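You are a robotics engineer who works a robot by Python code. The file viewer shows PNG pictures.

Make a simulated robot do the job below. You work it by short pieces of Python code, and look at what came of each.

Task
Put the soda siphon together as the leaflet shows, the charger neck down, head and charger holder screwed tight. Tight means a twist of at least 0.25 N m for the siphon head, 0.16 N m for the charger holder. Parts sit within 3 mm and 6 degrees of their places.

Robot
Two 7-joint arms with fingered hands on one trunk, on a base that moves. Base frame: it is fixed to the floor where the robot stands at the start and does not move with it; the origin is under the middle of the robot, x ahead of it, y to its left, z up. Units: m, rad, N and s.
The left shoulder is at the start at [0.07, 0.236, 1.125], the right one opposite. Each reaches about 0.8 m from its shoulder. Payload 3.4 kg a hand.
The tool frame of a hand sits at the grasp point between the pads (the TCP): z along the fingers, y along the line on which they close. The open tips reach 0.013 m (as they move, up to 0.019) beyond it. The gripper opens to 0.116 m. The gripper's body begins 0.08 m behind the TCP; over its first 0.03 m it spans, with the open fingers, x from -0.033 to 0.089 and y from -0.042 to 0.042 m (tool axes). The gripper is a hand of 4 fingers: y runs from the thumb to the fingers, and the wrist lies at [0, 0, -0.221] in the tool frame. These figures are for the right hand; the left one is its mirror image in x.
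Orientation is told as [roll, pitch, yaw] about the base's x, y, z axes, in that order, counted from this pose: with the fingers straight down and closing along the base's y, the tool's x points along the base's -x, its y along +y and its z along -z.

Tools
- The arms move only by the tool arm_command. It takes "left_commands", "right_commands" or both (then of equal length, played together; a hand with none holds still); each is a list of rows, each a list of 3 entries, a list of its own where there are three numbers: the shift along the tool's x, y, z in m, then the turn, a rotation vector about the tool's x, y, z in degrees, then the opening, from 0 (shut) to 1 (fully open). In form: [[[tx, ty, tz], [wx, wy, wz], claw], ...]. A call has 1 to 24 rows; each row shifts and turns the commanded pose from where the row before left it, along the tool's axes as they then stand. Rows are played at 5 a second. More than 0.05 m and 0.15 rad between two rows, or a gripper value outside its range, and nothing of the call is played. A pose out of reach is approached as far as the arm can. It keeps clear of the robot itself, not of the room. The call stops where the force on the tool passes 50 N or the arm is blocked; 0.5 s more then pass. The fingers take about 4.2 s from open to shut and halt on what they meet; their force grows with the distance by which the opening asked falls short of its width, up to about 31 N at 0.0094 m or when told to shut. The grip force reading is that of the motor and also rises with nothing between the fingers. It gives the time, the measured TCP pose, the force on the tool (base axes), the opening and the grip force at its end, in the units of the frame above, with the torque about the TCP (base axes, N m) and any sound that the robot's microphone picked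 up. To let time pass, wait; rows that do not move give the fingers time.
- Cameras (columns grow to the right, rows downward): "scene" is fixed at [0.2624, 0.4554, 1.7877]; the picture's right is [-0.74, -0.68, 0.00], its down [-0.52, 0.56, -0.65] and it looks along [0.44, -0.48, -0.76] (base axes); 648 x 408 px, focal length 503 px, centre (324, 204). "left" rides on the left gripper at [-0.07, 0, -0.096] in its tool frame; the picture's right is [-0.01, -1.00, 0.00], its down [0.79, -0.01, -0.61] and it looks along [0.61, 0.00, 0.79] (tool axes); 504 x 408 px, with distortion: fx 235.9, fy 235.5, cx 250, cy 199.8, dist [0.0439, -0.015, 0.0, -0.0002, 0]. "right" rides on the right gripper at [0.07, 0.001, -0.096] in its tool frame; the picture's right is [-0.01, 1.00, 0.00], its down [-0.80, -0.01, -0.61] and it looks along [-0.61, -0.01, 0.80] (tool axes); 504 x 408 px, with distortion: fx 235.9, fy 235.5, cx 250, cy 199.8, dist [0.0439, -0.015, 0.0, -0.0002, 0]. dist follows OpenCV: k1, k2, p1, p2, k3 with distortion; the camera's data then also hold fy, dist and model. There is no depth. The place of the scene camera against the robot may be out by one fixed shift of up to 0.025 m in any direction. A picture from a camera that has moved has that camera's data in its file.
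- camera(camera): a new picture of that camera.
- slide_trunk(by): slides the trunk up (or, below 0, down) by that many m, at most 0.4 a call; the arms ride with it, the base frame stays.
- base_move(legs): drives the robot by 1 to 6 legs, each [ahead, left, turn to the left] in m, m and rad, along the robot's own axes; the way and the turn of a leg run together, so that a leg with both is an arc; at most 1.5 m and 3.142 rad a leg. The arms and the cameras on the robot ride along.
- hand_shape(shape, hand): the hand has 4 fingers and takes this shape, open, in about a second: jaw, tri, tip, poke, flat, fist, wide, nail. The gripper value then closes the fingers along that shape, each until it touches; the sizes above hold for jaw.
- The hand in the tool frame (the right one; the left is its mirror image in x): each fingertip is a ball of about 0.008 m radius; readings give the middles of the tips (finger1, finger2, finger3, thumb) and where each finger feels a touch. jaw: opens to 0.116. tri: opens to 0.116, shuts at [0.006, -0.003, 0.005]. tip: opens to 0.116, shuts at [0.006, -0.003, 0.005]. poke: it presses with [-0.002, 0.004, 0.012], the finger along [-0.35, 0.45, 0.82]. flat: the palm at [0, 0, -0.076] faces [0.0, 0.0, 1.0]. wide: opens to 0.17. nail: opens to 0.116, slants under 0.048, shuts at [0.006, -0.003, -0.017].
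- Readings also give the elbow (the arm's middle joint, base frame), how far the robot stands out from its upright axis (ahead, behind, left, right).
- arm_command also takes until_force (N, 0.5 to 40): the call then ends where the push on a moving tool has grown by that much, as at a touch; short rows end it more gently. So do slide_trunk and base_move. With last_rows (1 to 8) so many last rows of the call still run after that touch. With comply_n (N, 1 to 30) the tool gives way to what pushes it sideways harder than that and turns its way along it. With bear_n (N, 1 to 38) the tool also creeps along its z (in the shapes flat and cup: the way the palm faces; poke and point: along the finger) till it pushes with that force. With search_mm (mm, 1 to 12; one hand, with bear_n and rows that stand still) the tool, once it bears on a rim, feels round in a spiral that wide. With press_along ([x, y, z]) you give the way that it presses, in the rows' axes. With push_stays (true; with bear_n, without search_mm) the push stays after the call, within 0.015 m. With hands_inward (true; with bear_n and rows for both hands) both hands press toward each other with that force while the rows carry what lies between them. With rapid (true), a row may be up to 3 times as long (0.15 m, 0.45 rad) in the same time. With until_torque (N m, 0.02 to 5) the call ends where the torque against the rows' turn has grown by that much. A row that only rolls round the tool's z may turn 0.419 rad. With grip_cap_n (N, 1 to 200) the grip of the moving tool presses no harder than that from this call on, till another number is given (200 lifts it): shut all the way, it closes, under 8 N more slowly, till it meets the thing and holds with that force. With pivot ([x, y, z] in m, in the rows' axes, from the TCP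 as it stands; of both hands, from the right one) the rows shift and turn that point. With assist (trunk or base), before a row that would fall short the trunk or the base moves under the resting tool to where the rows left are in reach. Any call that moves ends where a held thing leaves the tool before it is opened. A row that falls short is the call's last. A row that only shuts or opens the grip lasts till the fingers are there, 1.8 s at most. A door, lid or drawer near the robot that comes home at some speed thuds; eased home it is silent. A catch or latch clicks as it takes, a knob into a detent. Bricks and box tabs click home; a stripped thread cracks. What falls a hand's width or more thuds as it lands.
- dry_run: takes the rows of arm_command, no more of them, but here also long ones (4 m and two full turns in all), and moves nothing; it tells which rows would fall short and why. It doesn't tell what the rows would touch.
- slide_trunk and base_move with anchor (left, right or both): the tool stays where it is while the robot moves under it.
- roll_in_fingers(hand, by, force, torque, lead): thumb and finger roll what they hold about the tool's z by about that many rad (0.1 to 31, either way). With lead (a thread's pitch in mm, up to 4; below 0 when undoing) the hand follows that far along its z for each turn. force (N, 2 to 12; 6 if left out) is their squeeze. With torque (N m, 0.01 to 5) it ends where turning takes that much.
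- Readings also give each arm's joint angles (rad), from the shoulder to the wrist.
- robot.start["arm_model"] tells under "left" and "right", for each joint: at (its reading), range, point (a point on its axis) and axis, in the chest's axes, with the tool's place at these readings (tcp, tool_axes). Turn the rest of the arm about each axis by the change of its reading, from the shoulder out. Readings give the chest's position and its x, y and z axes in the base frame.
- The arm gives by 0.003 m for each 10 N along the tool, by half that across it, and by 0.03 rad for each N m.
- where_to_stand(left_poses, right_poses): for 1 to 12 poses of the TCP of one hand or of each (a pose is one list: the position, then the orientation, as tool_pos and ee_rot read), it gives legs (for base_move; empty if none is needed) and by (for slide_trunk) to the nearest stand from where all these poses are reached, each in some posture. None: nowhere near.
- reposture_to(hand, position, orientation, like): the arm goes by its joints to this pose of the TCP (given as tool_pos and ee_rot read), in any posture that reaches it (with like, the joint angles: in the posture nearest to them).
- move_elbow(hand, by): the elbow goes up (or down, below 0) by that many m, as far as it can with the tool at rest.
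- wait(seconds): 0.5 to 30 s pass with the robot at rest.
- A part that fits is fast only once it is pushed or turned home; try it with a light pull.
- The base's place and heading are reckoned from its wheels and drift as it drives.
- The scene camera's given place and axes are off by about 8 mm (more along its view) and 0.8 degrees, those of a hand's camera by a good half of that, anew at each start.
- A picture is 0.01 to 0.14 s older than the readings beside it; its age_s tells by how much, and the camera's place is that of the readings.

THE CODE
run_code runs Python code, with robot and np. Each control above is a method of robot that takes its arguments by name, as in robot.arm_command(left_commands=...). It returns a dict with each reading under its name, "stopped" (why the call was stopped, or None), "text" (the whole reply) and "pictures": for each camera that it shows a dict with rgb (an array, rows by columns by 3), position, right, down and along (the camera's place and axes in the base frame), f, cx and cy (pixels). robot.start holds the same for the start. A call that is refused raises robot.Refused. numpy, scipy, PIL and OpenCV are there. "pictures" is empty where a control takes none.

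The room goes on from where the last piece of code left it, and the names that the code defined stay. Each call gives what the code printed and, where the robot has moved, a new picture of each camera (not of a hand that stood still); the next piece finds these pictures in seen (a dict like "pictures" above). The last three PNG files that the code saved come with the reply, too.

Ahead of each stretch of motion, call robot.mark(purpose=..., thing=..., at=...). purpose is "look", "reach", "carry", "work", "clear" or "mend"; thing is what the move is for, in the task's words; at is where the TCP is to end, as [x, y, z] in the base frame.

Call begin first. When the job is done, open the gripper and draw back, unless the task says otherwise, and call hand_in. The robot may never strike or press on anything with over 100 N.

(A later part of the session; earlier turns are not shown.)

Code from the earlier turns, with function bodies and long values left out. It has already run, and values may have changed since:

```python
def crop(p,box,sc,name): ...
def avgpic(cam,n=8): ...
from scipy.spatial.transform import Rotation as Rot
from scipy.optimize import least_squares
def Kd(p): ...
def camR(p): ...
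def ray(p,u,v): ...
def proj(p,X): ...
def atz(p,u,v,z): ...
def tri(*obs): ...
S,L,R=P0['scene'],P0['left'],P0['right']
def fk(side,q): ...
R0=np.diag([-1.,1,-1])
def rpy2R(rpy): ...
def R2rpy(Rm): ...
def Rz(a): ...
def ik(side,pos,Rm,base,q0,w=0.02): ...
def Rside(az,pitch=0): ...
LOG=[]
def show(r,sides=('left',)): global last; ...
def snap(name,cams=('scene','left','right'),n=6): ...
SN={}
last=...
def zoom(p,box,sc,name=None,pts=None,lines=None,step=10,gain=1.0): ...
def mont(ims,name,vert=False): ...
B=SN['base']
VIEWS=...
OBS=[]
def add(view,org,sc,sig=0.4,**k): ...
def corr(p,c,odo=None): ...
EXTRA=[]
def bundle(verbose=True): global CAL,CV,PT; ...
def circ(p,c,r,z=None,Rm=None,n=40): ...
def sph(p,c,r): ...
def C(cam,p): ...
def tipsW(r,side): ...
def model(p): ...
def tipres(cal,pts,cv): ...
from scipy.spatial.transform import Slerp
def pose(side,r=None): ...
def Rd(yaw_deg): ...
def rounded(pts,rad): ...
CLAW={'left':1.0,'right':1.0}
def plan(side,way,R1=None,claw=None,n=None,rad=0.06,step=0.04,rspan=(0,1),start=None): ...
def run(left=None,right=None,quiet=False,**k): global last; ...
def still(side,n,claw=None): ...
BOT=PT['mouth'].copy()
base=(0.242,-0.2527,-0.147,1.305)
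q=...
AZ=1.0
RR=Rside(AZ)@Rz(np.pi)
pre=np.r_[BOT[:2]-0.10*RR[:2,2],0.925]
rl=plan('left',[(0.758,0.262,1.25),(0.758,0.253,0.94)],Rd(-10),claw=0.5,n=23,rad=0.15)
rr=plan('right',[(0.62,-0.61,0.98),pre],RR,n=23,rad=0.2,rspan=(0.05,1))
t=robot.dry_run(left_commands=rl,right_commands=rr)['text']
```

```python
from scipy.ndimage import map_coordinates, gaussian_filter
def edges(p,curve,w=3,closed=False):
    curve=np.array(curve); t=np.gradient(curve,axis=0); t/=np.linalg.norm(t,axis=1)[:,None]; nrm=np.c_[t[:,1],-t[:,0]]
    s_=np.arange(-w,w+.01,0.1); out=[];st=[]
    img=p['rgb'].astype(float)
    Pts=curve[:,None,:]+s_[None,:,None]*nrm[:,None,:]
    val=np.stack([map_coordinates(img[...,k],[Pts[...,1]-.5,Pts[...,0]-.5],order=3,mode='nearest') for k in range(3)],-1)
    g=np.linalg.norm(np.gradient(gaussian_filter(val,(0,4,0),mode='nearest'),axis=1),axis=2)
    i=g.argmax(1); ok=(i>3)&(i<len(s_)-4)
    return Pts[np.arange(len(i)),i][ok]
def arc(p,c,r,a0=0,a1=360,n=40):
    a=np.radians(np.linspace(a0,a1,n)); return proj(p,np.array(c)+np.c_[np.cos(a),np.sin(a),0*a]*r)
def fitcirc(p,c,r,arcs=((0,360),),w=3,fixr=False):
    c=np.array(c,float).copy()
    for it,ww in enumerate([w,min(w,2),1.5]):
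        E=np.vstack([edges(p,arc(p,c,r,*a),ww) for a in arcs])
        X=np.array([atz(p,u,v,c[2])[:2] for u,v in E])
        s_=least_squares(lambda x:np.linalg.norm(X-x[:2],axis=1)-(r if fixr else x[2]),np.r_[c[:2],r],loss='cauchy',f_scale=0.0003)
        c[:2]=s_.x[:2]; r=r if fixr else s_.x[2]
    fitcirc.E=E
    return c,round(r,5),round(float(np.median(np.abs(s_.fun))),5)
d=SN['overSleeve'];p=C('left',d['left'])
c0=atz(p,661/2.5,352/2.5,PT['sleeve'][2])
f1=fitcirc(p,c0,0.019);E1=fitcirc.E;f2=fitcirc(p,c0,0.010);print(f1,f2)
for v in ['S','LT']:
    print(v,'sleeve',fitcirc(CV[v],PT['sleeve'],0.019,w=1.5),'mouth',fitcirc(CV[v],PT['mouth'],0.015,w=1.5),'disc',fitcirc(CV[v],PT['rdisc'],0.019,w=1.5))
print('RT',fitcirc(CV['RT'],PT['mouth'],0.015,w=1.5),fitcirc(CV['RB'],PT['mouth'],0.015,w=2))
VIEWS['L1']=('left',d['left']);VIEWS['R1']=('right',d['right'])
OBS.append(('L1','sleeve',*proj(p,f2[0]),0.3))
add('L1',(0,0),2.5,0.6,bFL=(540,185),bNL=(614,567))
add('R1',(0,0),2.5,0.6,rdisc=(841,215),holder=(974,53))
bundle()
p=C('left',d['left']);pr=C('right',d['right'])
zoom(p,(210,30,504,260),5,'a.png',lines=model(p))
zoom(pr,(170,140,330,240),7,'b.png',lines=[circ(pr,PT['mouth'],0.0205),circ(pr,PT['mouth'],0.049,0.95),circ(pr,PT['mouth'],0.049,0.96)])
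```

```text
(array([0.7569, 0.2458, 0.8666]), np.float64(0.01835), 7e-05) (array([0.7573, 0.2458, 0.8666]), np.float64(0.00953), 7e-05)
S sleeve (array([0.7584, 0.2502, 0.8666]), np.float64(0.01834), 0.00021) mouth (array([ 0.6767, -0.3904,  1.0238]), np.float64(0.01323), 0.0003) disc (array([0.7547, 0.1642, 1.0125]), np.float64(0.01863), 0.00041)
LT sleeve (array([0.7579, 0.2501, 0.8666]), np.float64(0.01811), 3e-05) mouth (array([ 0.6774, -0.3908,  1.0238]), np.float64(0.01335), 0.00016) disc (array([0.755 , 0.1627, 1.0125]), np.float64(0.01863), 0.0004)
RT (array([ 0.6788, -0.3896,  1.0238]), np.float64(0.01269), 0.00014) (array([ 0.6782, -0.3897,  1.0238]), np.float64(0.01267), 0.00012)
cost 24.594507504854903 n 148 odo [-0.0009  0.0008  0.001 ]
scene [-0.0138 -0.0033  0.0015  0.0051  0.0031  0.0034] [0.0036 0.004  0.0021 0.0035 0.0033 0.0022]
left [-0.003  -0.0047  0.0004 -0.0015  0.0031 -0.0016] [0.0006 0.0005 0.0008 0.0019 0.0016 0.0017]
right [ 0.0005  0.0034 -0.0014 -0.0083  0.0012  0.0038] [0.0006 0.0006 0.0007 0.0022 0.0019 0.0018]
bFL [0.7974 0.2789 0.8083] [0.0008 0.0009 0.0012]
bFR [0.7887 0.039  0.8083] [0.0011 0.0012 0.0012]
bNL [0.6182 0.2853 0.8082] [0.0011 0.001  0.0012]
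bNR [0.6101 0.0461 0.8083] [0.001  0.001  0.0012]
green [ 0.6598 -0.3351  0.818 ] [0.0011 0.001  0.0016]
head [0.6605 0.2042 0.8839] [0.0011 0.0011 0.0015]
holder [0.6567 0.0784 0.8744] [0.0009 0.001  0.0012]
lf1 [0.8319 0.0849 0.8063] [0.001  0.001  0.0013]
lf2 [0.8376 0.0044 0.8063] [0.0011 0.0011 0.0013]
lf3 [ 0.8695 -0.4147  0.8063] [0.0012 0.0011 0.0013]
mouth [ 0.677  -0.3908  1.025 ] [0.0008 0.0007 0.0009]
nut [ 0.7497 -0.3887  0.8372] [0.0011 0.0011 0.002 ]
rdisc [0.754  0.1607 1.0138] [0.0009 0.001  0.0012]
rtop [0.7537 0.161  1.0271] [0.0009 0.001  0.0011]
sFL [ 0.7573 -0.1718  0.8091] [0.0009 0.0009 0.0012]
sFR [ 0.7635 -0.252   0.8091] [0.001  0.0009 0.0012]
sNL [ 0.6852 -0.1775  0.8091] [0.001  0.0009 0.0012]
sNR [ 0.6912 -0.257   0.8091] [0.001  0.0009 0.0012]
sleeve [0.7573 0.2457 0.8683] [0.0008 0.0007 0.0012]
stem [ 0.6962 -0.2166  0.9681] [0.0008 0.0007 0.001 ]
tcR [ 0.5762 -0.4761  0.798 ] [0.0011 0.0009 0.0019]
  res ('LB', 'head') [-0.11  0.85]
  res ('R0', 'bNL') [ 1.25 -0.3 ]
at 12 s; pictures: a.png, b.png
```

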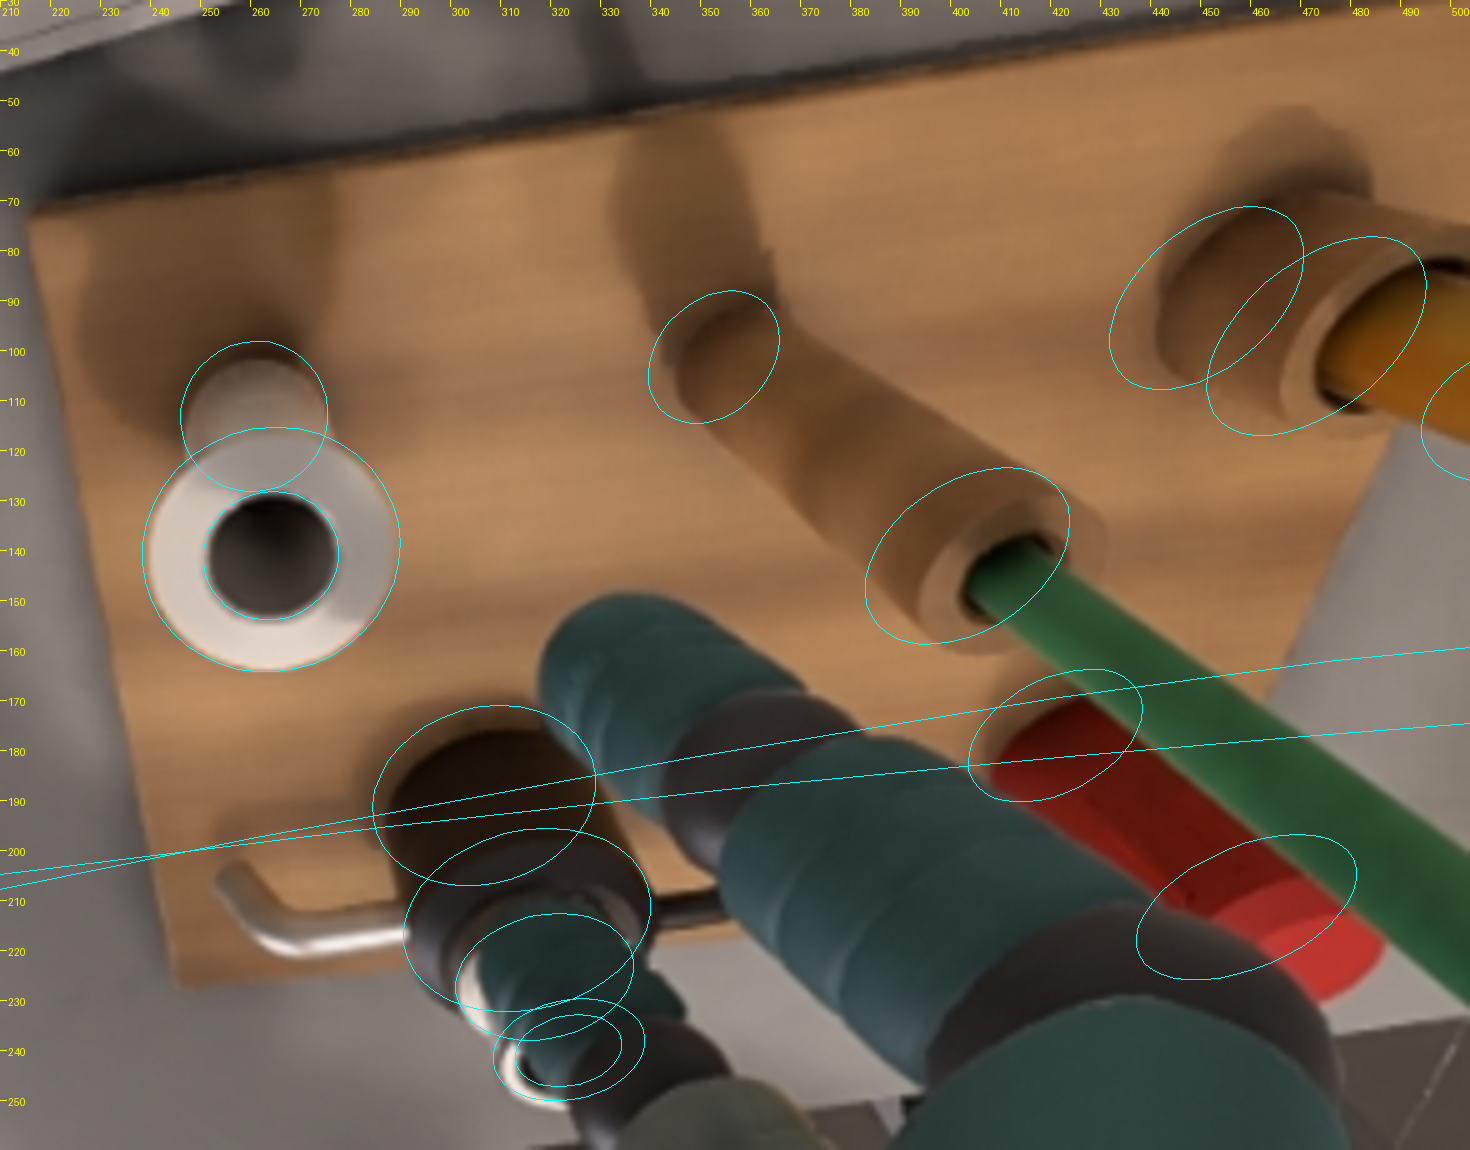

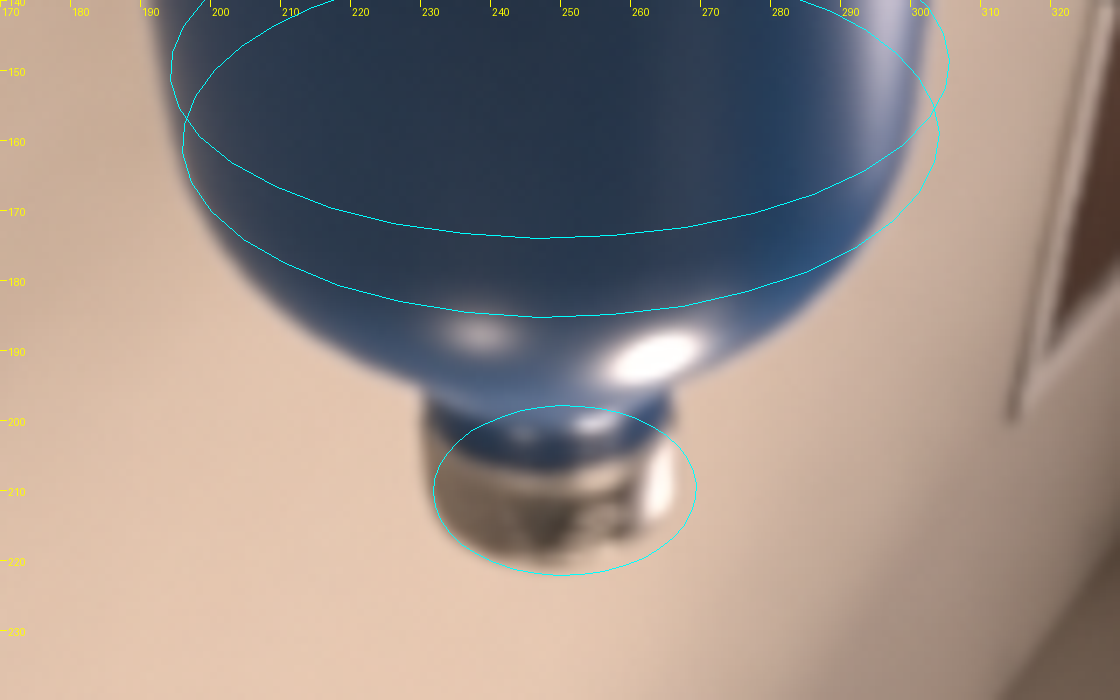

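```python
robot.mark(purpose='reach',thing='white sleeve',at=[0.7573,0.2457,0.8705])
r=run(plan('left',[(0.7573,0.2457,0.905),(0.7573,0.2457,0.8705)],Rd(-10),claw=0.36,step=0.018,rad=0.02));print(r['left_fingertips'])
d=snap('atSleeve',('left',));p=C('left',d['left'])
f1=fitcirc(p,PT['sleeve'],0.0182,w=5);f2=fitcirc(p,PT['sleeve'],0.0095,w=5);print(f1,f2)
zoom(p,(170,110,340,260),6,'a.png',lines=[circ(p,f1[0],f1[1]),circ(p,f2[0],f2[1])]+[sph(p,t,0.008) for t in tipsW(r,'left')])
p1=C('left',SN['overSleeve']['left'])
for z in [0.864,0.866,0.868,0.870,0.872]:
    print(z,fitcirc(p,atz(p,*proj(p,f1[0]),z),0.0182),fitcirc(p1,atz(p1,264.4,140.5,z),0.0182))
```

```text
t 14.1 stopped None
left [0.7548, 0.2453, 0.8705] [-0.001, 0.0, -0.176] F [0.1, -0.4, 0.5] T [0.01, 0.02, -0.02] w 0.0408 gf 0.0 q [1.391, 1.152, -2.136, 0.995, -1.183, 0.929, -1.862]
  >> left joints allow a turn about the tool's z of: [1.047, -4.887]
[[-0.0191, 0.0274, 0.0049], [0.0188, 0.0275, 0.005], [0.0183, -0.0297, 0.0052], [-0.0191, -0.0289, 0.0049]]
(array([0.7558, 0.2459, 0.8683]), np.float64(0.01815), 7e-05) (array([0.7566, 0.2458, 0.8683]), np.float64(0.00945), 6e-05)
0.864 (array([0.7527, 0.2464, 0.864 ]), np.float64(0.01895), 6e-05) (array([0.7551, 0.2456, 0.864 ]), np.float64(0.01864), 7e-05)
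0.866 (array([0.7541, 0.2461, 0.866 ]), np.float64(0.01856), 7e-05) (array([0.7559, 0.2456, 0.866 ]), np.float64(0.01842), 7e-05)
0.868 (array([0.7556, 0.2459, 0.868 ]), np.float64(0.01818), 7e-05) (array([0.7568, 0.2456, 0.868 ]), np.float64(0.0182), 8e-05)
0.87 (array([0.7571, 0.2457, 0.87  ]), np.float64(0.01782), 7e-05) (array([0.7577, 0.2456, 0.87  ]), np.float64(0.01798), 7e-05)
0.872 (array([0.7585, 0.2455, 0.872 ]), np.float64(0.01744), 5e-05) (array([0.7586, 0.2456, 0.872 ]), np.float64(0.01776), 7e-05)
at 14 s; pictures: scene, right, left, a.png
```

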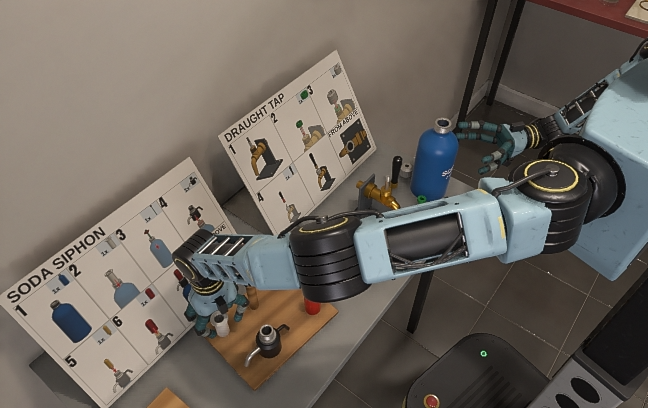

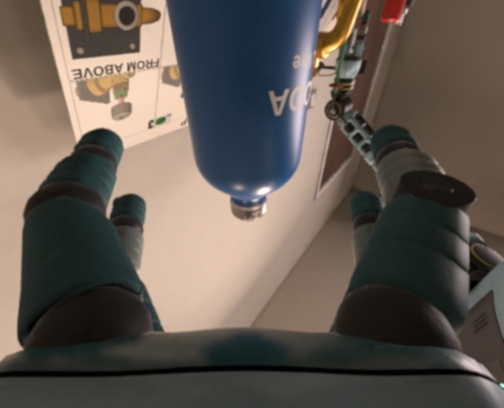

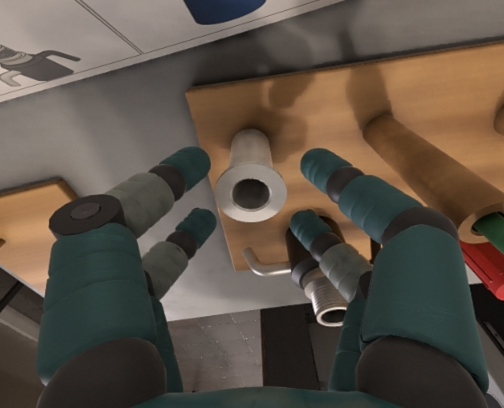

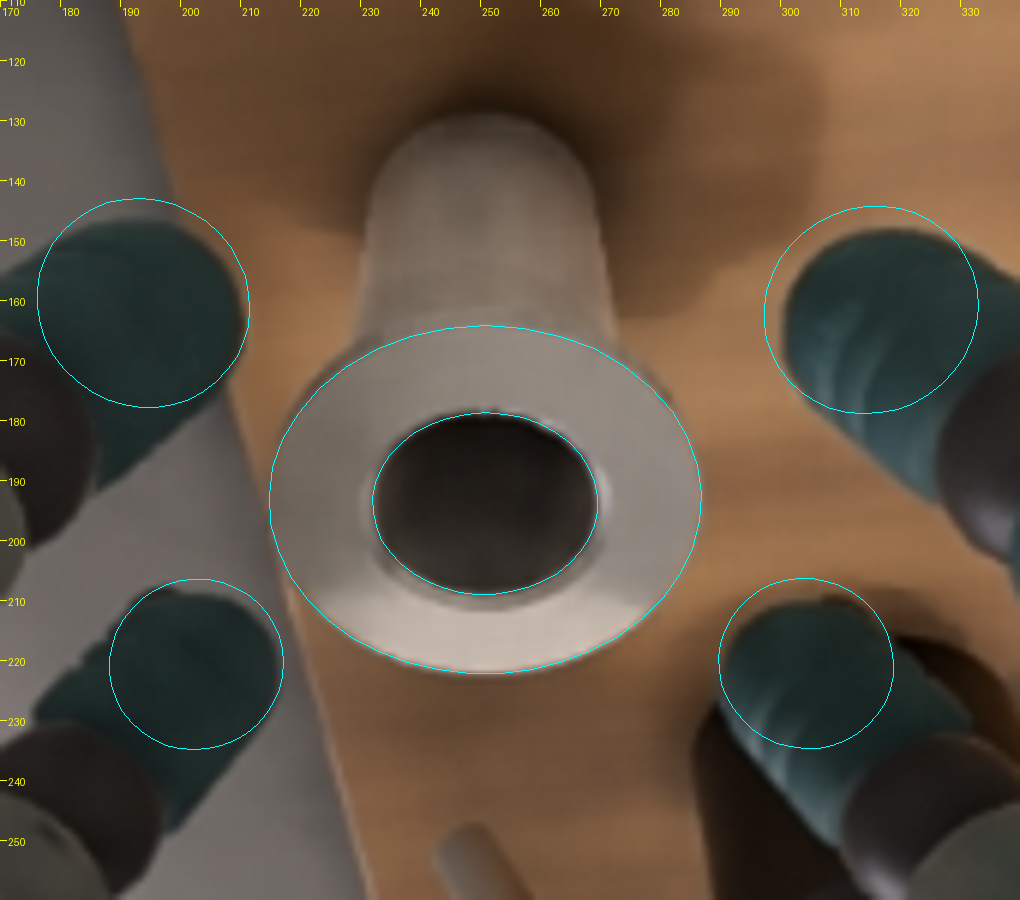

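```python
def rel(side,dw,n=1,claw=None,turn=0):
    Rm=pose(side)[1]; rows=[]
    for i in range(n):
        rows.append([(Rm.T@np.array(dw,float)/n).tolist(),[0,0,turn/n],CLAW[side] if claw is None else claw]); Rm=Rm@Rz(np.radians(turn/n))
    return rows
r=run(rel('left',(0.001,0.0005,0),1,0.28)+still('left',2,0.0),grip_cap_n=10);print(r['left_fingertips'])
d=snap('gripSleeve',('left',));p=C('left',d['left'])
f1=fitcirc(p,f1[0],0.0182,w=4);f2=fitcirc(p,f2[0],0.0095,w=4);print(f1,f2)
zoom(p,(170,110,340,260),6,'a.png',lines=[circ(p,f1[0],f1[1]),circ(p,f2[0],f2[1]),circ(p,f1[0],0.0128,0.8083)])
```

```text
t 15.9 stopped None
left [0.7558, 0.2449, 0.8698] [-0.001, 0.0, -0.174] F [-0.6, 0.2, 0.0] T [-0.01, 0.02, 0.0] w 0.0131 gf 7.4 q [1.388, 1.147, -2.133, 0.983, -1.178, 0.932, -1.871]
  >> left_mean force: [-0.13, -0.2, 0.3]
  >> left_touch: [[-0.0144, 0.0099, 0.0056], [0.0135, 0.0092, 0.0043], [0.0151, -0.0124, 0.0043], [-0.0147, -0.0102, 0.0029]]
  >> right_mean force: [-0.29, -0.11, -0.35]
  >> left joints allow a turn about the tool's z of: [1.047, -4.887]
[[-0.0192, 0.013, 0.0036], [0.0198, 0.0133, 0.0044], [0.0195, -0.0155, 0.004], [-0.0191, -0.0128, 0.0042]]
(array([0.7539, 0.2457, 0.8683]), np.float64(0.01881), 0.00026) (array([0.7538, 0.2452, 0.8683]), np.float64(0.00941), 5e-05)
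at 16 s; pictures: scene, left, a.png
```

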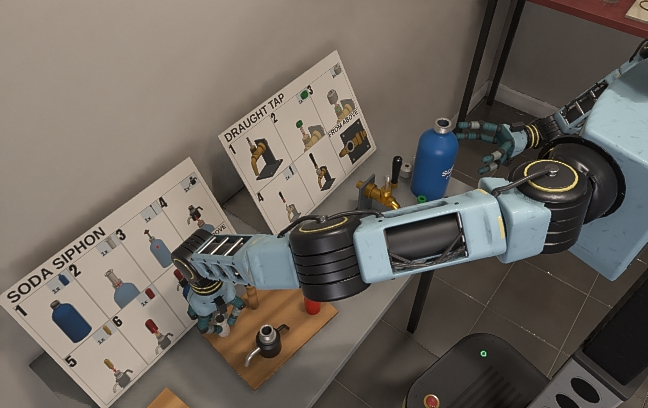

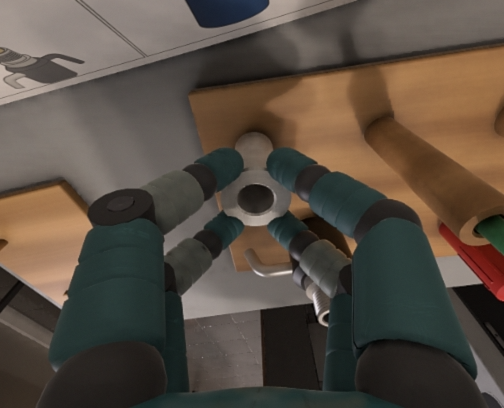

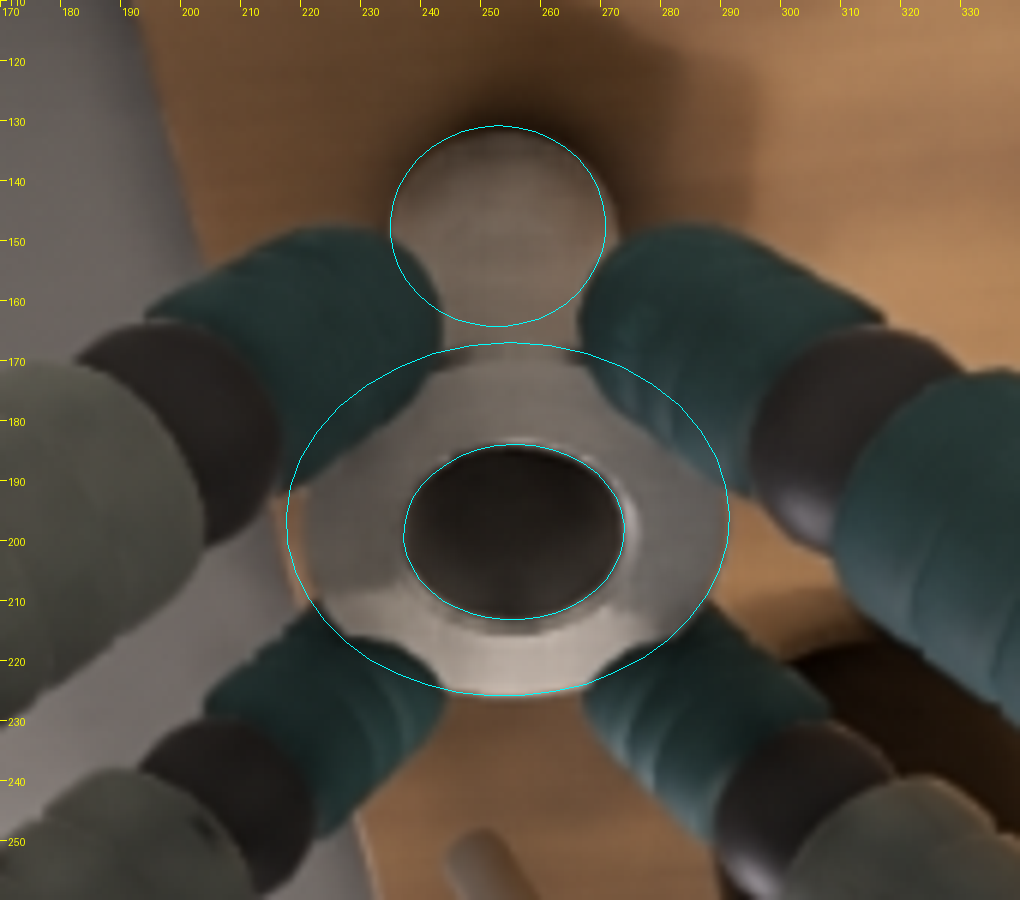

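```python
YB=-33
rl=plan('left',[(0.7558,0.248,1.18),(0.72,-0.2,1.18),(0.677,-0.391,1.15)],Rd(YB),rad=[0.08,0.15],step=0.045,rspan=(0.25,1))
t=robot.dry_run(left_commands=rl)['text'];print(len(rl),t)
robot.mark(purpose='carry',thing='white sleeve',at=[0.677,-0.391,1.035])
r=run(rl);print(r['left_fingertips'])
d=snap('sl1');p=C('left',d['left']);pr=C('right',d['right'])
mont([zoom(p,(190,70,320,240),6,lines=[circ(p,PT['mouth'],0.0135),circ(p,PT['mouth'],0.019)]),zoom(pr,(190,170,320,340),6,lines=[circ(pr,PT['mouth'],0.019)])],'a.png')
zoom(p,(0,0,504,300),3,'b.png',step=50,pts=proj(p,list(PT.values())))
```

```text
23 every row is in reach
left fingertips at the last pose, as now bent (base frame): [[0.699, -0.39, 1.148], [0.668, -0.369, 1.148], [0.652, -0.393, 1.148], [0.685, -0.412, 1.148]]
t 21.9 stopped None
left [0.6766, -0.3901, 1.151] [-0.003, 0.002, -0.579] F [-0.5, 0.3, 0.3] T [0.01, 0.01, 0.02] w 0.0117 gf 7.5 q [1.894, 0.014, -1.744, 1.318, -1.215, 1.492, -0.737]
  >> left_touch: [[-0.0135, 0.0099, 0.0038], [0.014, 0.0091, 0.0035], [0.0141, -0.0126, 0.0038], [-0.0152, -0.0107, 0.0041]]
  >> left joints allow a turn about the tool's z of: [2.269, -4.014]
[[-0.0187, 0.0118, 0.0042], [0.0187, 0.0118, 0.0041], [0.0188, -0.0156, 0.0042], [-0.0191, -0.0128, 0.0042]]
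at 22 s; pictures: scene, right, left, a.png, b.png
```

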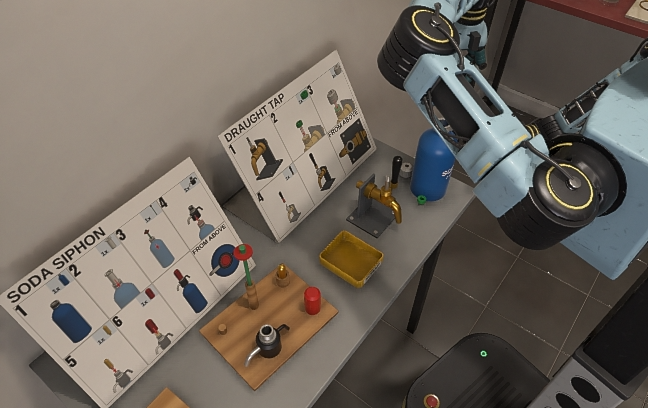

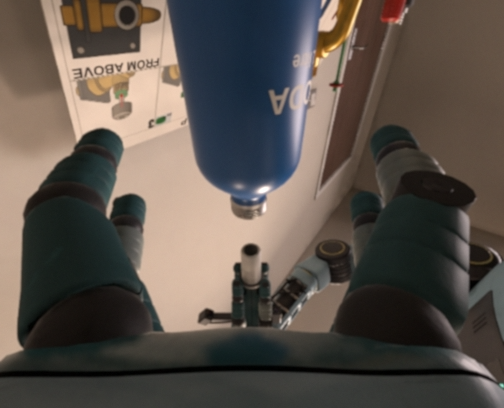

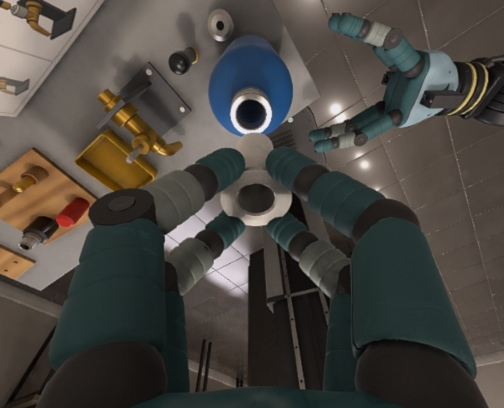

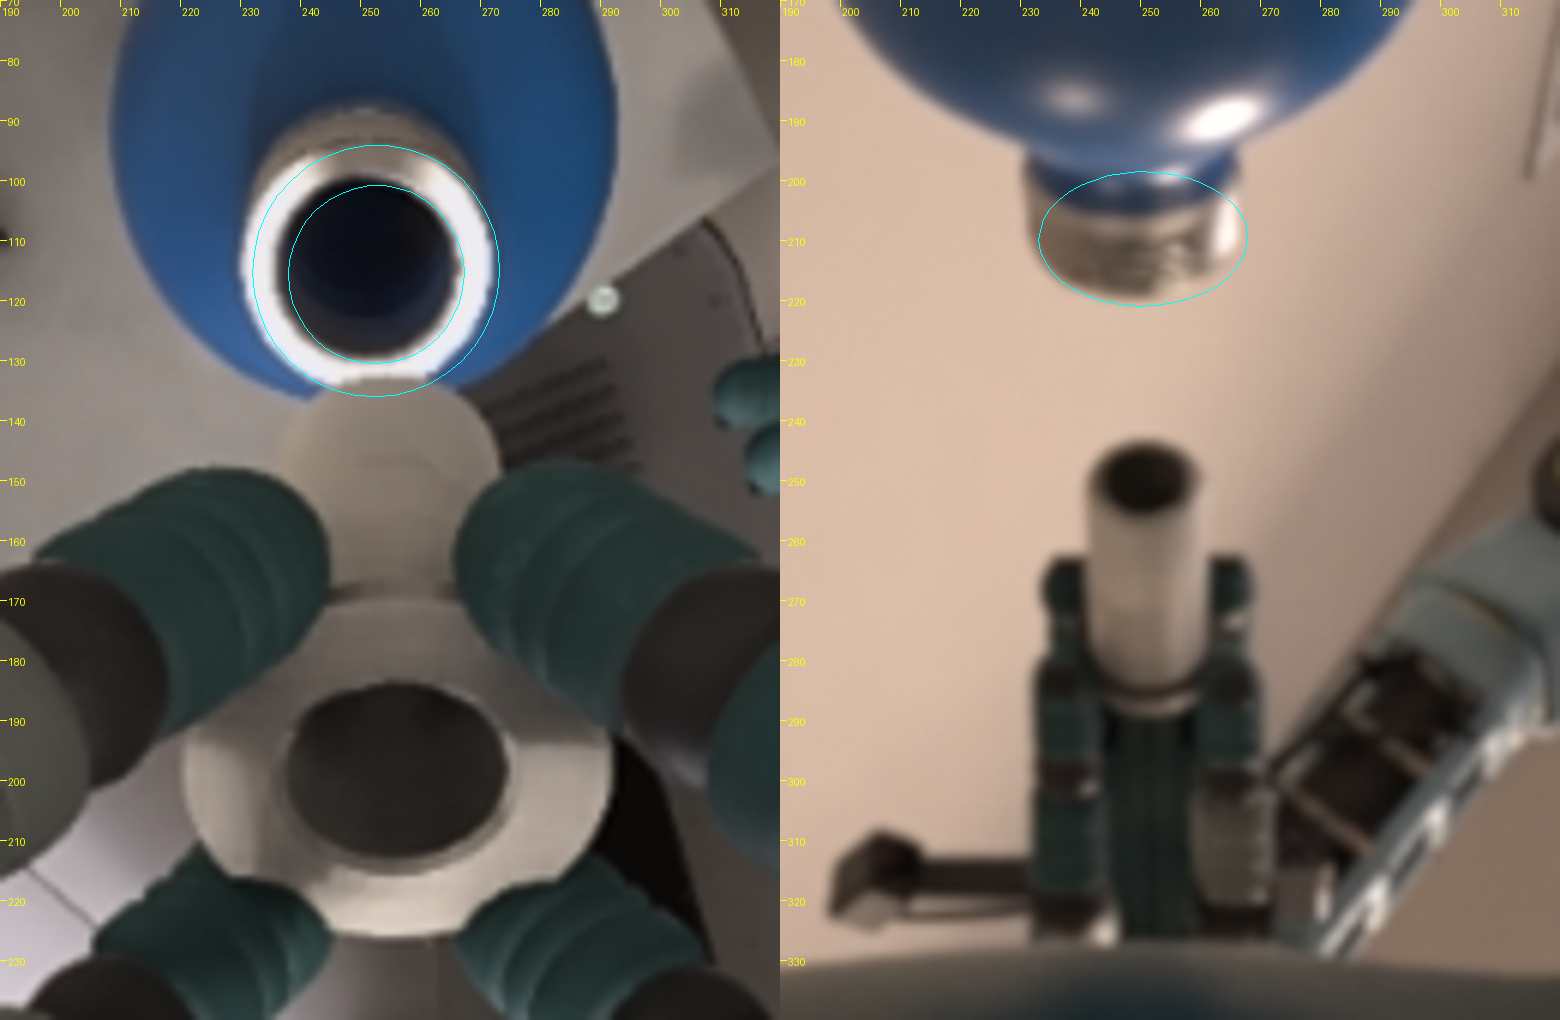

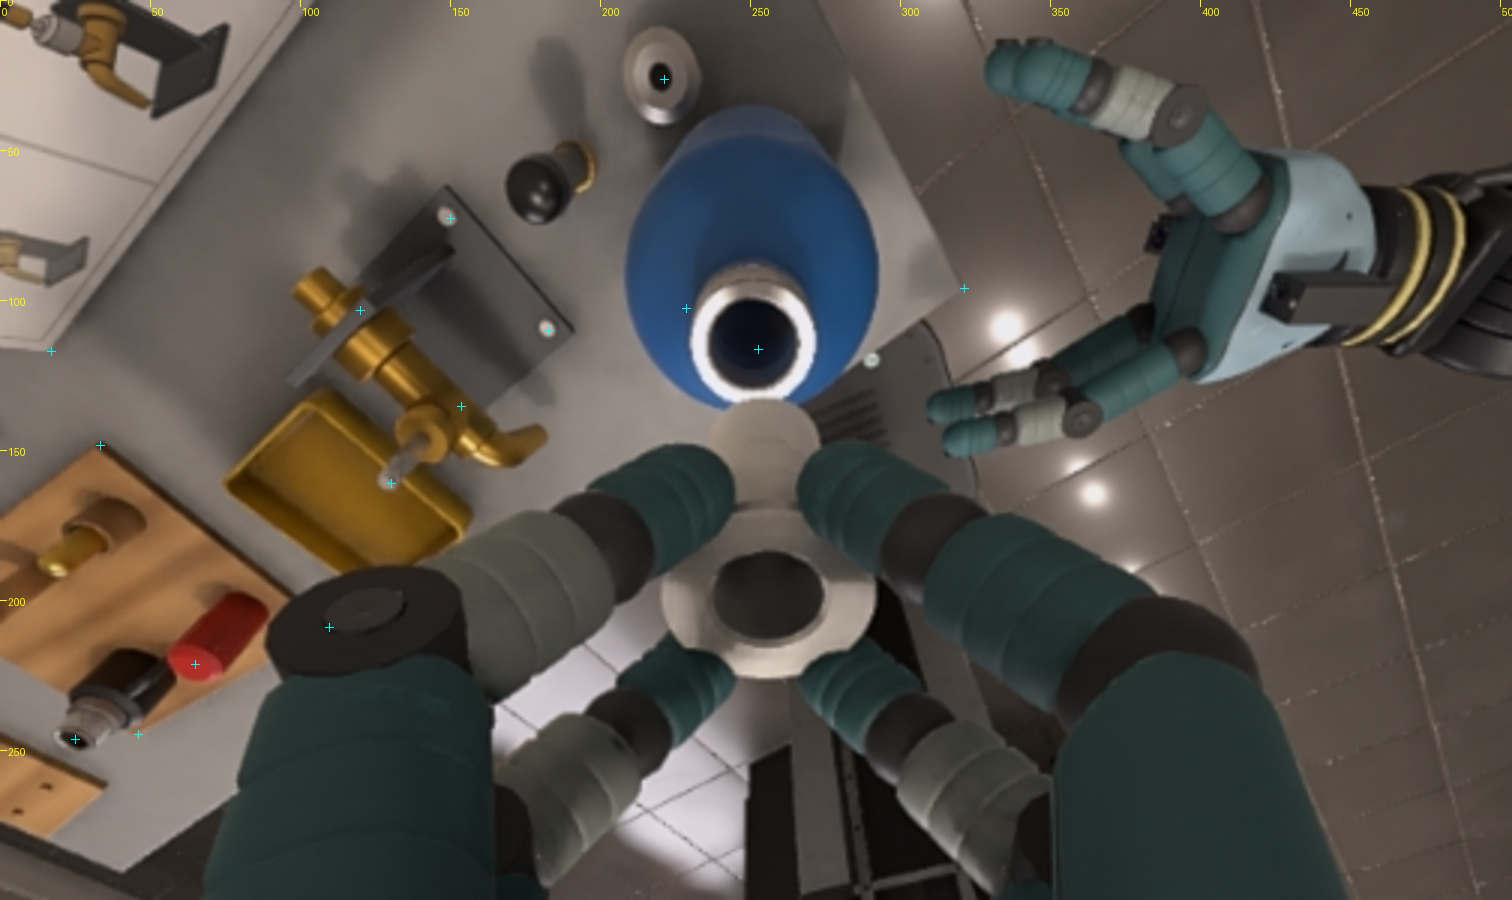

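```python
d=SN['sl1'];p=C('left',d['left']);pr=C('right',d['right'])
VIEWS['L3']=('left',d['left']);VIEWS['R3']=('right',d['right']);VIEWS['L2']=('left',SN['atSleeve']['left'])
m1=fitcirc(p,PT['mouth'],0.014);print('mouth in',m1)
m2=fitcirc(pr,PT['mouth']+[0.001,-0.001,-0.001],0.019,arcs=((150,325),),w=3);print('mouth out',m2)
OBS.append(('L3','mouth',*proj(p,m1[0]),0.3));OBS.append(('R3','mouth',*proj(pr,m2[0]),0.4))
add('L3',(0,0),3,0.5,nut=(660,77),sFR=(446,215),sNR=(546,328),stem=(387,480),tcR=(961,288),bFR=(99,444),holder=(194,665),head=(74,739),lf2=(49,351))
p2=C('left',SN['atSleeve']['left'])
OBS.append(('L2','sleeve',250.8,194.2,0.5))
add('L2',(0,0),1,0.8,bFL=(185.5,92),bNL=(234.5,270.5))
tp,Rt=pose('left')
# held sleeve: flange centre is on the tool axis
held=tp+Rt@np.array([0,-0.001,0.0025])
def heldres(cal,pts,cv):
    return np.r_[(proj(cv['L3'],held)-[256.3,199.0])/[1,2.0],(proj(cv['R3'],held)[0]-251.3)/0.6]
EXTRA[:]=[tipres,heldres]
for DZ in [0.002,-0.002,0.0]:
    print(DZ);bundle(DZ==0);print(heldres(CAL,PT,CV))
```

```text
mouth in (array([ 0.6785, -0.3899,  1.025 ]), np.float64(0.01396), 0.00016)
mouth out (array([ 0.6789, -0.391 ,  1.024 ]), np.float64(0.0188), 0.00015)
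0.002
cost 32.87328653110687 n 176 odo [-0.0008 -0.0002  0.0018]
scene [-0.0112 -0.0037  0.0024  0.0055  0.0004  0.0025] [0.0034 0.0039 0.0019 0.0034 0.003  0.0021]
left [-0.0027 -0.0047  0.0003 -0.0005  0.0032 -0.0038] [0.0004 0.0004 0.0007 0.0015 0.0012 0.0014]
right [ 0.0007  0.0033 -0.0008 -0.0107  0.0023  0.0035] [0.0005 0.0005 0.0007 0.0019 0.0016 0.0015]
  res ('LB', 'head') [-0.09  0.97]
  res ('R0', 'bNL') [ 1.23 -0.4 ]
[-0.2195 -1.0367  0.0755]
-0.002
cost 37.585772813080695 n 176 odo [-0.0001 -0.0003  0.0018]
scene [-0.0118 -0.0034  0.0054  0.004   0.001   0.0031] [0.0034 0.0039 0.0019 0.0034 0.003  0.0021]
left [-0.0025 -0.0068  0.0029 -0.0018  0.0022 -0.0034] [0.0004 0.0005 0.0007 0.0016 0.0012 0.0014]
right [ 0.0007  0.0011  0.0018 -0.0097  0.0032  0.0048] [0.0005 0.0005 0.0007 0.0019 0.0017 0.0016]
  res ('LB', 'head') [-0.12  1.01]
  res ('R0', 'bNL') [ 1.1  -0.39]
  res ('R1', 'holder') [ 0.15 -0.82]
[-0.0682  0.678  -0.1181]
0.0
cost 33.999206594242516 n 176 odo [-0.0004 -0.0002  0.0018]
scene [-0.0115 -0.0036  0.0039  0.0047  0.0007  0.0028] [0.0034 0.0039 0.0019 0.0034 0.003  0.0021]
left [-0.0026 -0.0058  0.0016 -0.0012  0.0027 -0.0036] [0.0004 0.0004 0.0007 0.0015 0.0012 0.0014]
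right [ 0.0007  0.0022  0.0005 -0.0102  0.0028  0.0042] [0.0005 0.0005 0.0007 0.0019 0.0016 0.0016]
bFL [0.7974 0.2786 0.8078] [0.0006 0.0006 0.001 ]
bFR [0.7891 0.0388 0.8078] [0.0008 0.001  0.001 ]
bNL [0.6187 0.2848 0.8078] [0.001  0.0007 0.001 ]
bNR [0.6109 0.0459 0.8078] [0.0009 0.0008 0.001 ]
green [ 0.6612 -0.3347  0.8171] [0.0009 0.0008 0.0015]
head [0.6607 0.2037 0.8836] [0.0009 0.0009 0.0012]
holder [0.6568 0.078  0.8745] [0.0008 0.0009 0.001 ]
lf1 [0.8322 0.085  0.8058] [0.0009 0.0009 0.0011]
lf2 [0.8381 0.0046 0.8059] [0.0008 0.0009 0.0011]
lf3 [ 0.8706 -0.4138  0.8058] [0.001  0.0009 0.0012]
mouth [ 0.6782 -0.3903  1.0235] [0.0004 0.0004 0.0007]
nut [ 0.7511 -0.3878  0.8367] [0.0007 0.0007 0.0015]
rdisc [0.754  0.1602 1.0134] [0.0008 0.0009 0.0011]
rtop [0.7538 0.1606 1.0266] [0.0008 0.0009 0.0011]
sFL [ 0.7582 -0.1715  0.8086] [0.0008 0.0007 0.001 ]
sFR [ 0.7649 -0.2515  0.8086] [0.0007 0.0007 0.0011]
sNL [ 0.6862 -0.1773  0.8086] [0.0008 0.0007 0.0011]
sNR [ 0.6927 -0.2566  0.8086] [0.0008 0.0007 0.0011]
sleeve [0.7577 0.2453 0.8674] [0.0007 0.0005 0.001 ]
stem [ 0.6974 -0.2165  0.9671] [0.0006 0.0006 0.0009]
tcR [ 0.5778 -0.4752  0.7969] [0.0008 0.0007 0.0016]
  res ('LB', 'head') [-0.1   0.99]
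  res ('R0', 'bNL') [ 1.16 -0.39]
[-0.1435 -0.1796 -0.019 ]
at 22 s; pictures: none, as the robot has not moved
```

```python
p,pr=CV['L3'],CV['R3']
cb=atz(pr,250.4,249.9,1.087)
fb=fitcirc(p,cb,0.0128,arcs=((-33-70,-33+70),),w=3,fixr=True);print(cb,fb)
X=tri((pr,250.4,249.9),(p,*proj(p,fb[0])));print('bottom',X,'tool',Rt.T@(X[0]-tp),'held',held)
M=PT['mouth'].copy()
dv=M+[0,0,0.006]-X[0];print(dv)
offb=Rt.T@(X[0]-tp)
if np.abs(dv[:2]).max()<0.004 and -0.062<dv[2]<-0.05:
    r=run(plan('left',[tp+dv],step=0.02));print(r['left_fingertips'])
    d=snap('sl2',('left','right'));p=C('left',d['left']);pr=C('right',d['right'])
    tp,Rt=pose('left');b=tp+Rt@offb;print('bottom now',b,b-M)
    mont([zoom(p,(200,90,310,200),7,lines=[circ(p,M,0.014),circ(p,b,0.0128)]),zoom(pr,(200,170,310,280),7,lines=[circ(pr,M,0.019),circ(pr,b,0.0128)])],'a.png')
```

```text
[ 0.6751 -0.3938  1.087 ] (array([ 0.6749, -0.394 ,  1.087 ]), 0.0128, 0.00042)
bottom (array([ 0.6749, -0.3939,  1.0868]), [0.0001, 0.0001]) tool [-0.0008 -0.0039  0.0642] held [ 0.676  -0.3909  1.1485]
[ 0.0033  0.0036 -0.0573]
t 23.7 stopped None
left [0.6802, -0.3878, 1.0942] [-0.003, 0.002, -0.579] F [0.1, 0.0, -0.7] T [-0.02, -0.01, 0.03] w 0.0117 gf 6.8 q [1.803, 0.017, -1.812, 1.346, -1.286, 1.396, -0.724]
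  >> left_touch: [[-0.0142, 0.0101, 0.0038], [0.0134, 0.0086, 0.0042], [0.0142, -0.013, 0.0043], [-0.0148, -0.0101, 0.0044]]
  >> left joints allow a turn about the tool's z of: [2.269, -4.014]
[[-0.0187, 0.0118, 0.0042], [0.0187, 0.0118, 0.0041], [0.0188, -0.0156, 0.0042], [-0.0191, -0.0128, 0.0042]]
bottom now [ 0.6785 -0.3916  1.03  ] [ 0.0003 -0.0013  0.0065]
at 24 s; pictures: scene, left, a.png
```

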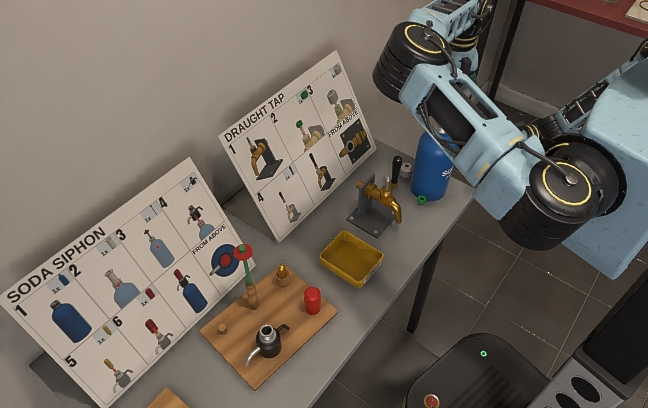

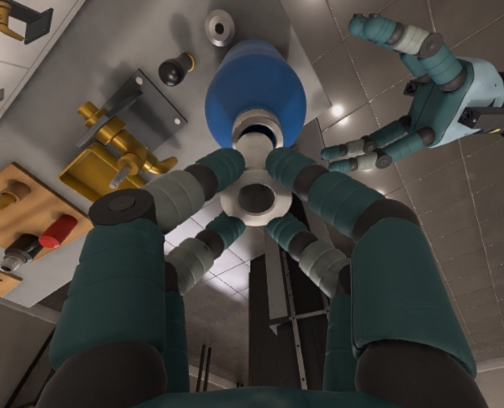

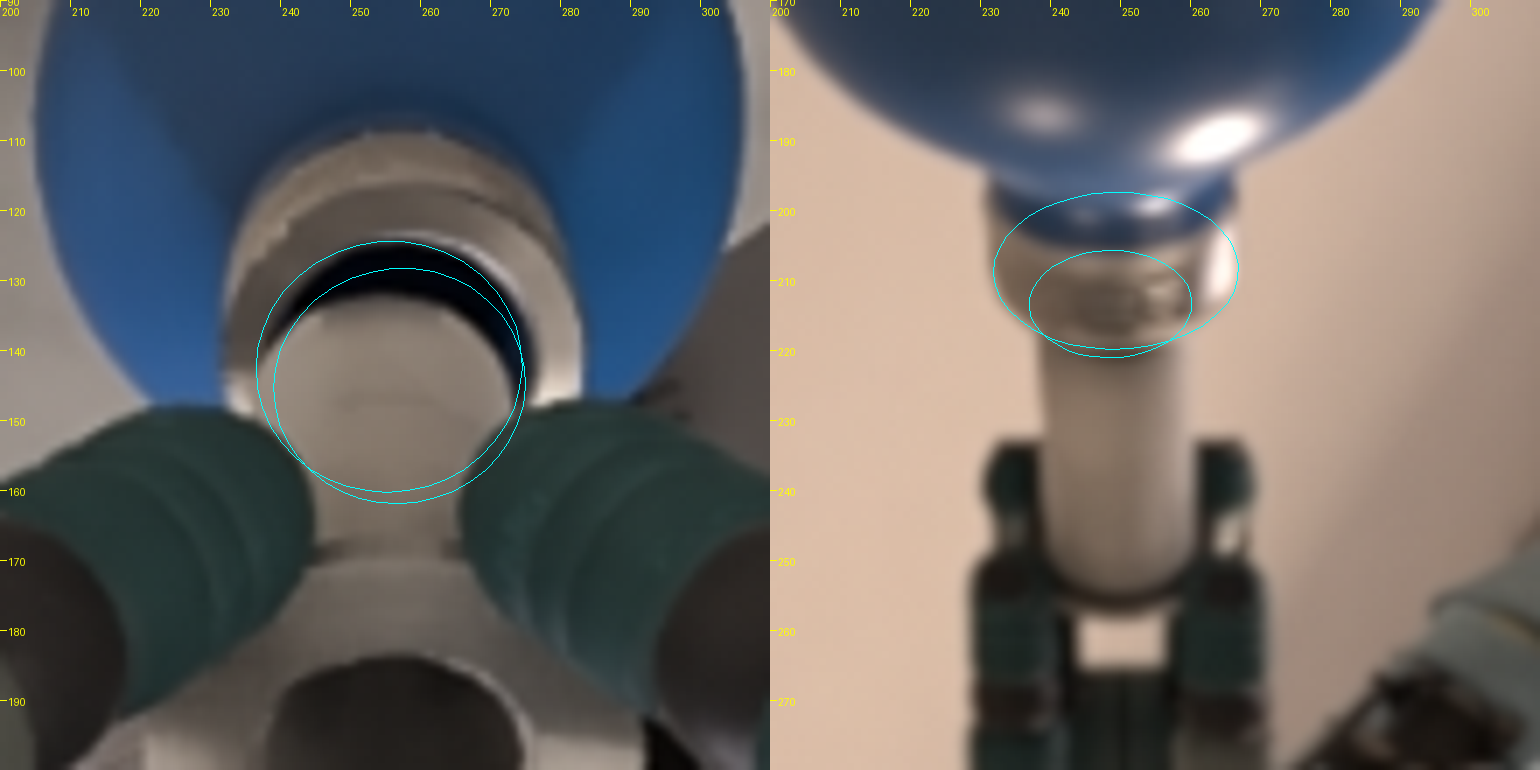

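```python
c=CLAW['left']
rows=[[[-0.0003,-0.0015,0.001],[0,0,0],c],[[0,0,0.002],[0,0,0],c],[[0,0,0.004],[0,0,0],c]]+[[[0,-0.0001,0.00505],[0,0,0],c]]*10
r=run(rows,until_force=3.5);print(r['left_fingertips'])
d=snap('sl3',('left','right'));p=C('left',d['left']);pr=C('right',d['right'])
mont([zoom(p,(200,130,310,240),7),zoom(pr,(200,170,310,280),7)],'a.png')
```

```text
t 26.9 stopped None
left [0.6785, -0.3888, 1.038] [-0.003, 0.002, -0.579] F [1.6, -0.9, 0.2] T [0.01, -0.01, 0.03] w 0.0118 gf 6.3 q [1.709, -0.007, -1.88, 1.332, -1.356, 1.304, -0.71]
  >> left_touch: [[-0.0135, 0.0105, 0.0042], [0.0137, 0.0091, 0.0038], [0.0144, -0.0119, 0.0046], [-0.0144, -0.01, 0.004]]
  >> left joints allow a turn about the tool's z of: [2.269, -3.84]
[[-0.0187, 0.0118, 0.0042], [0.0187, 0.0118, 0.0041], [0.0188, -0.0156, 0.0042], [-0.0191, -0.0128, 0.0042]]
at 27 s; pictures: scene, left, a.png
```

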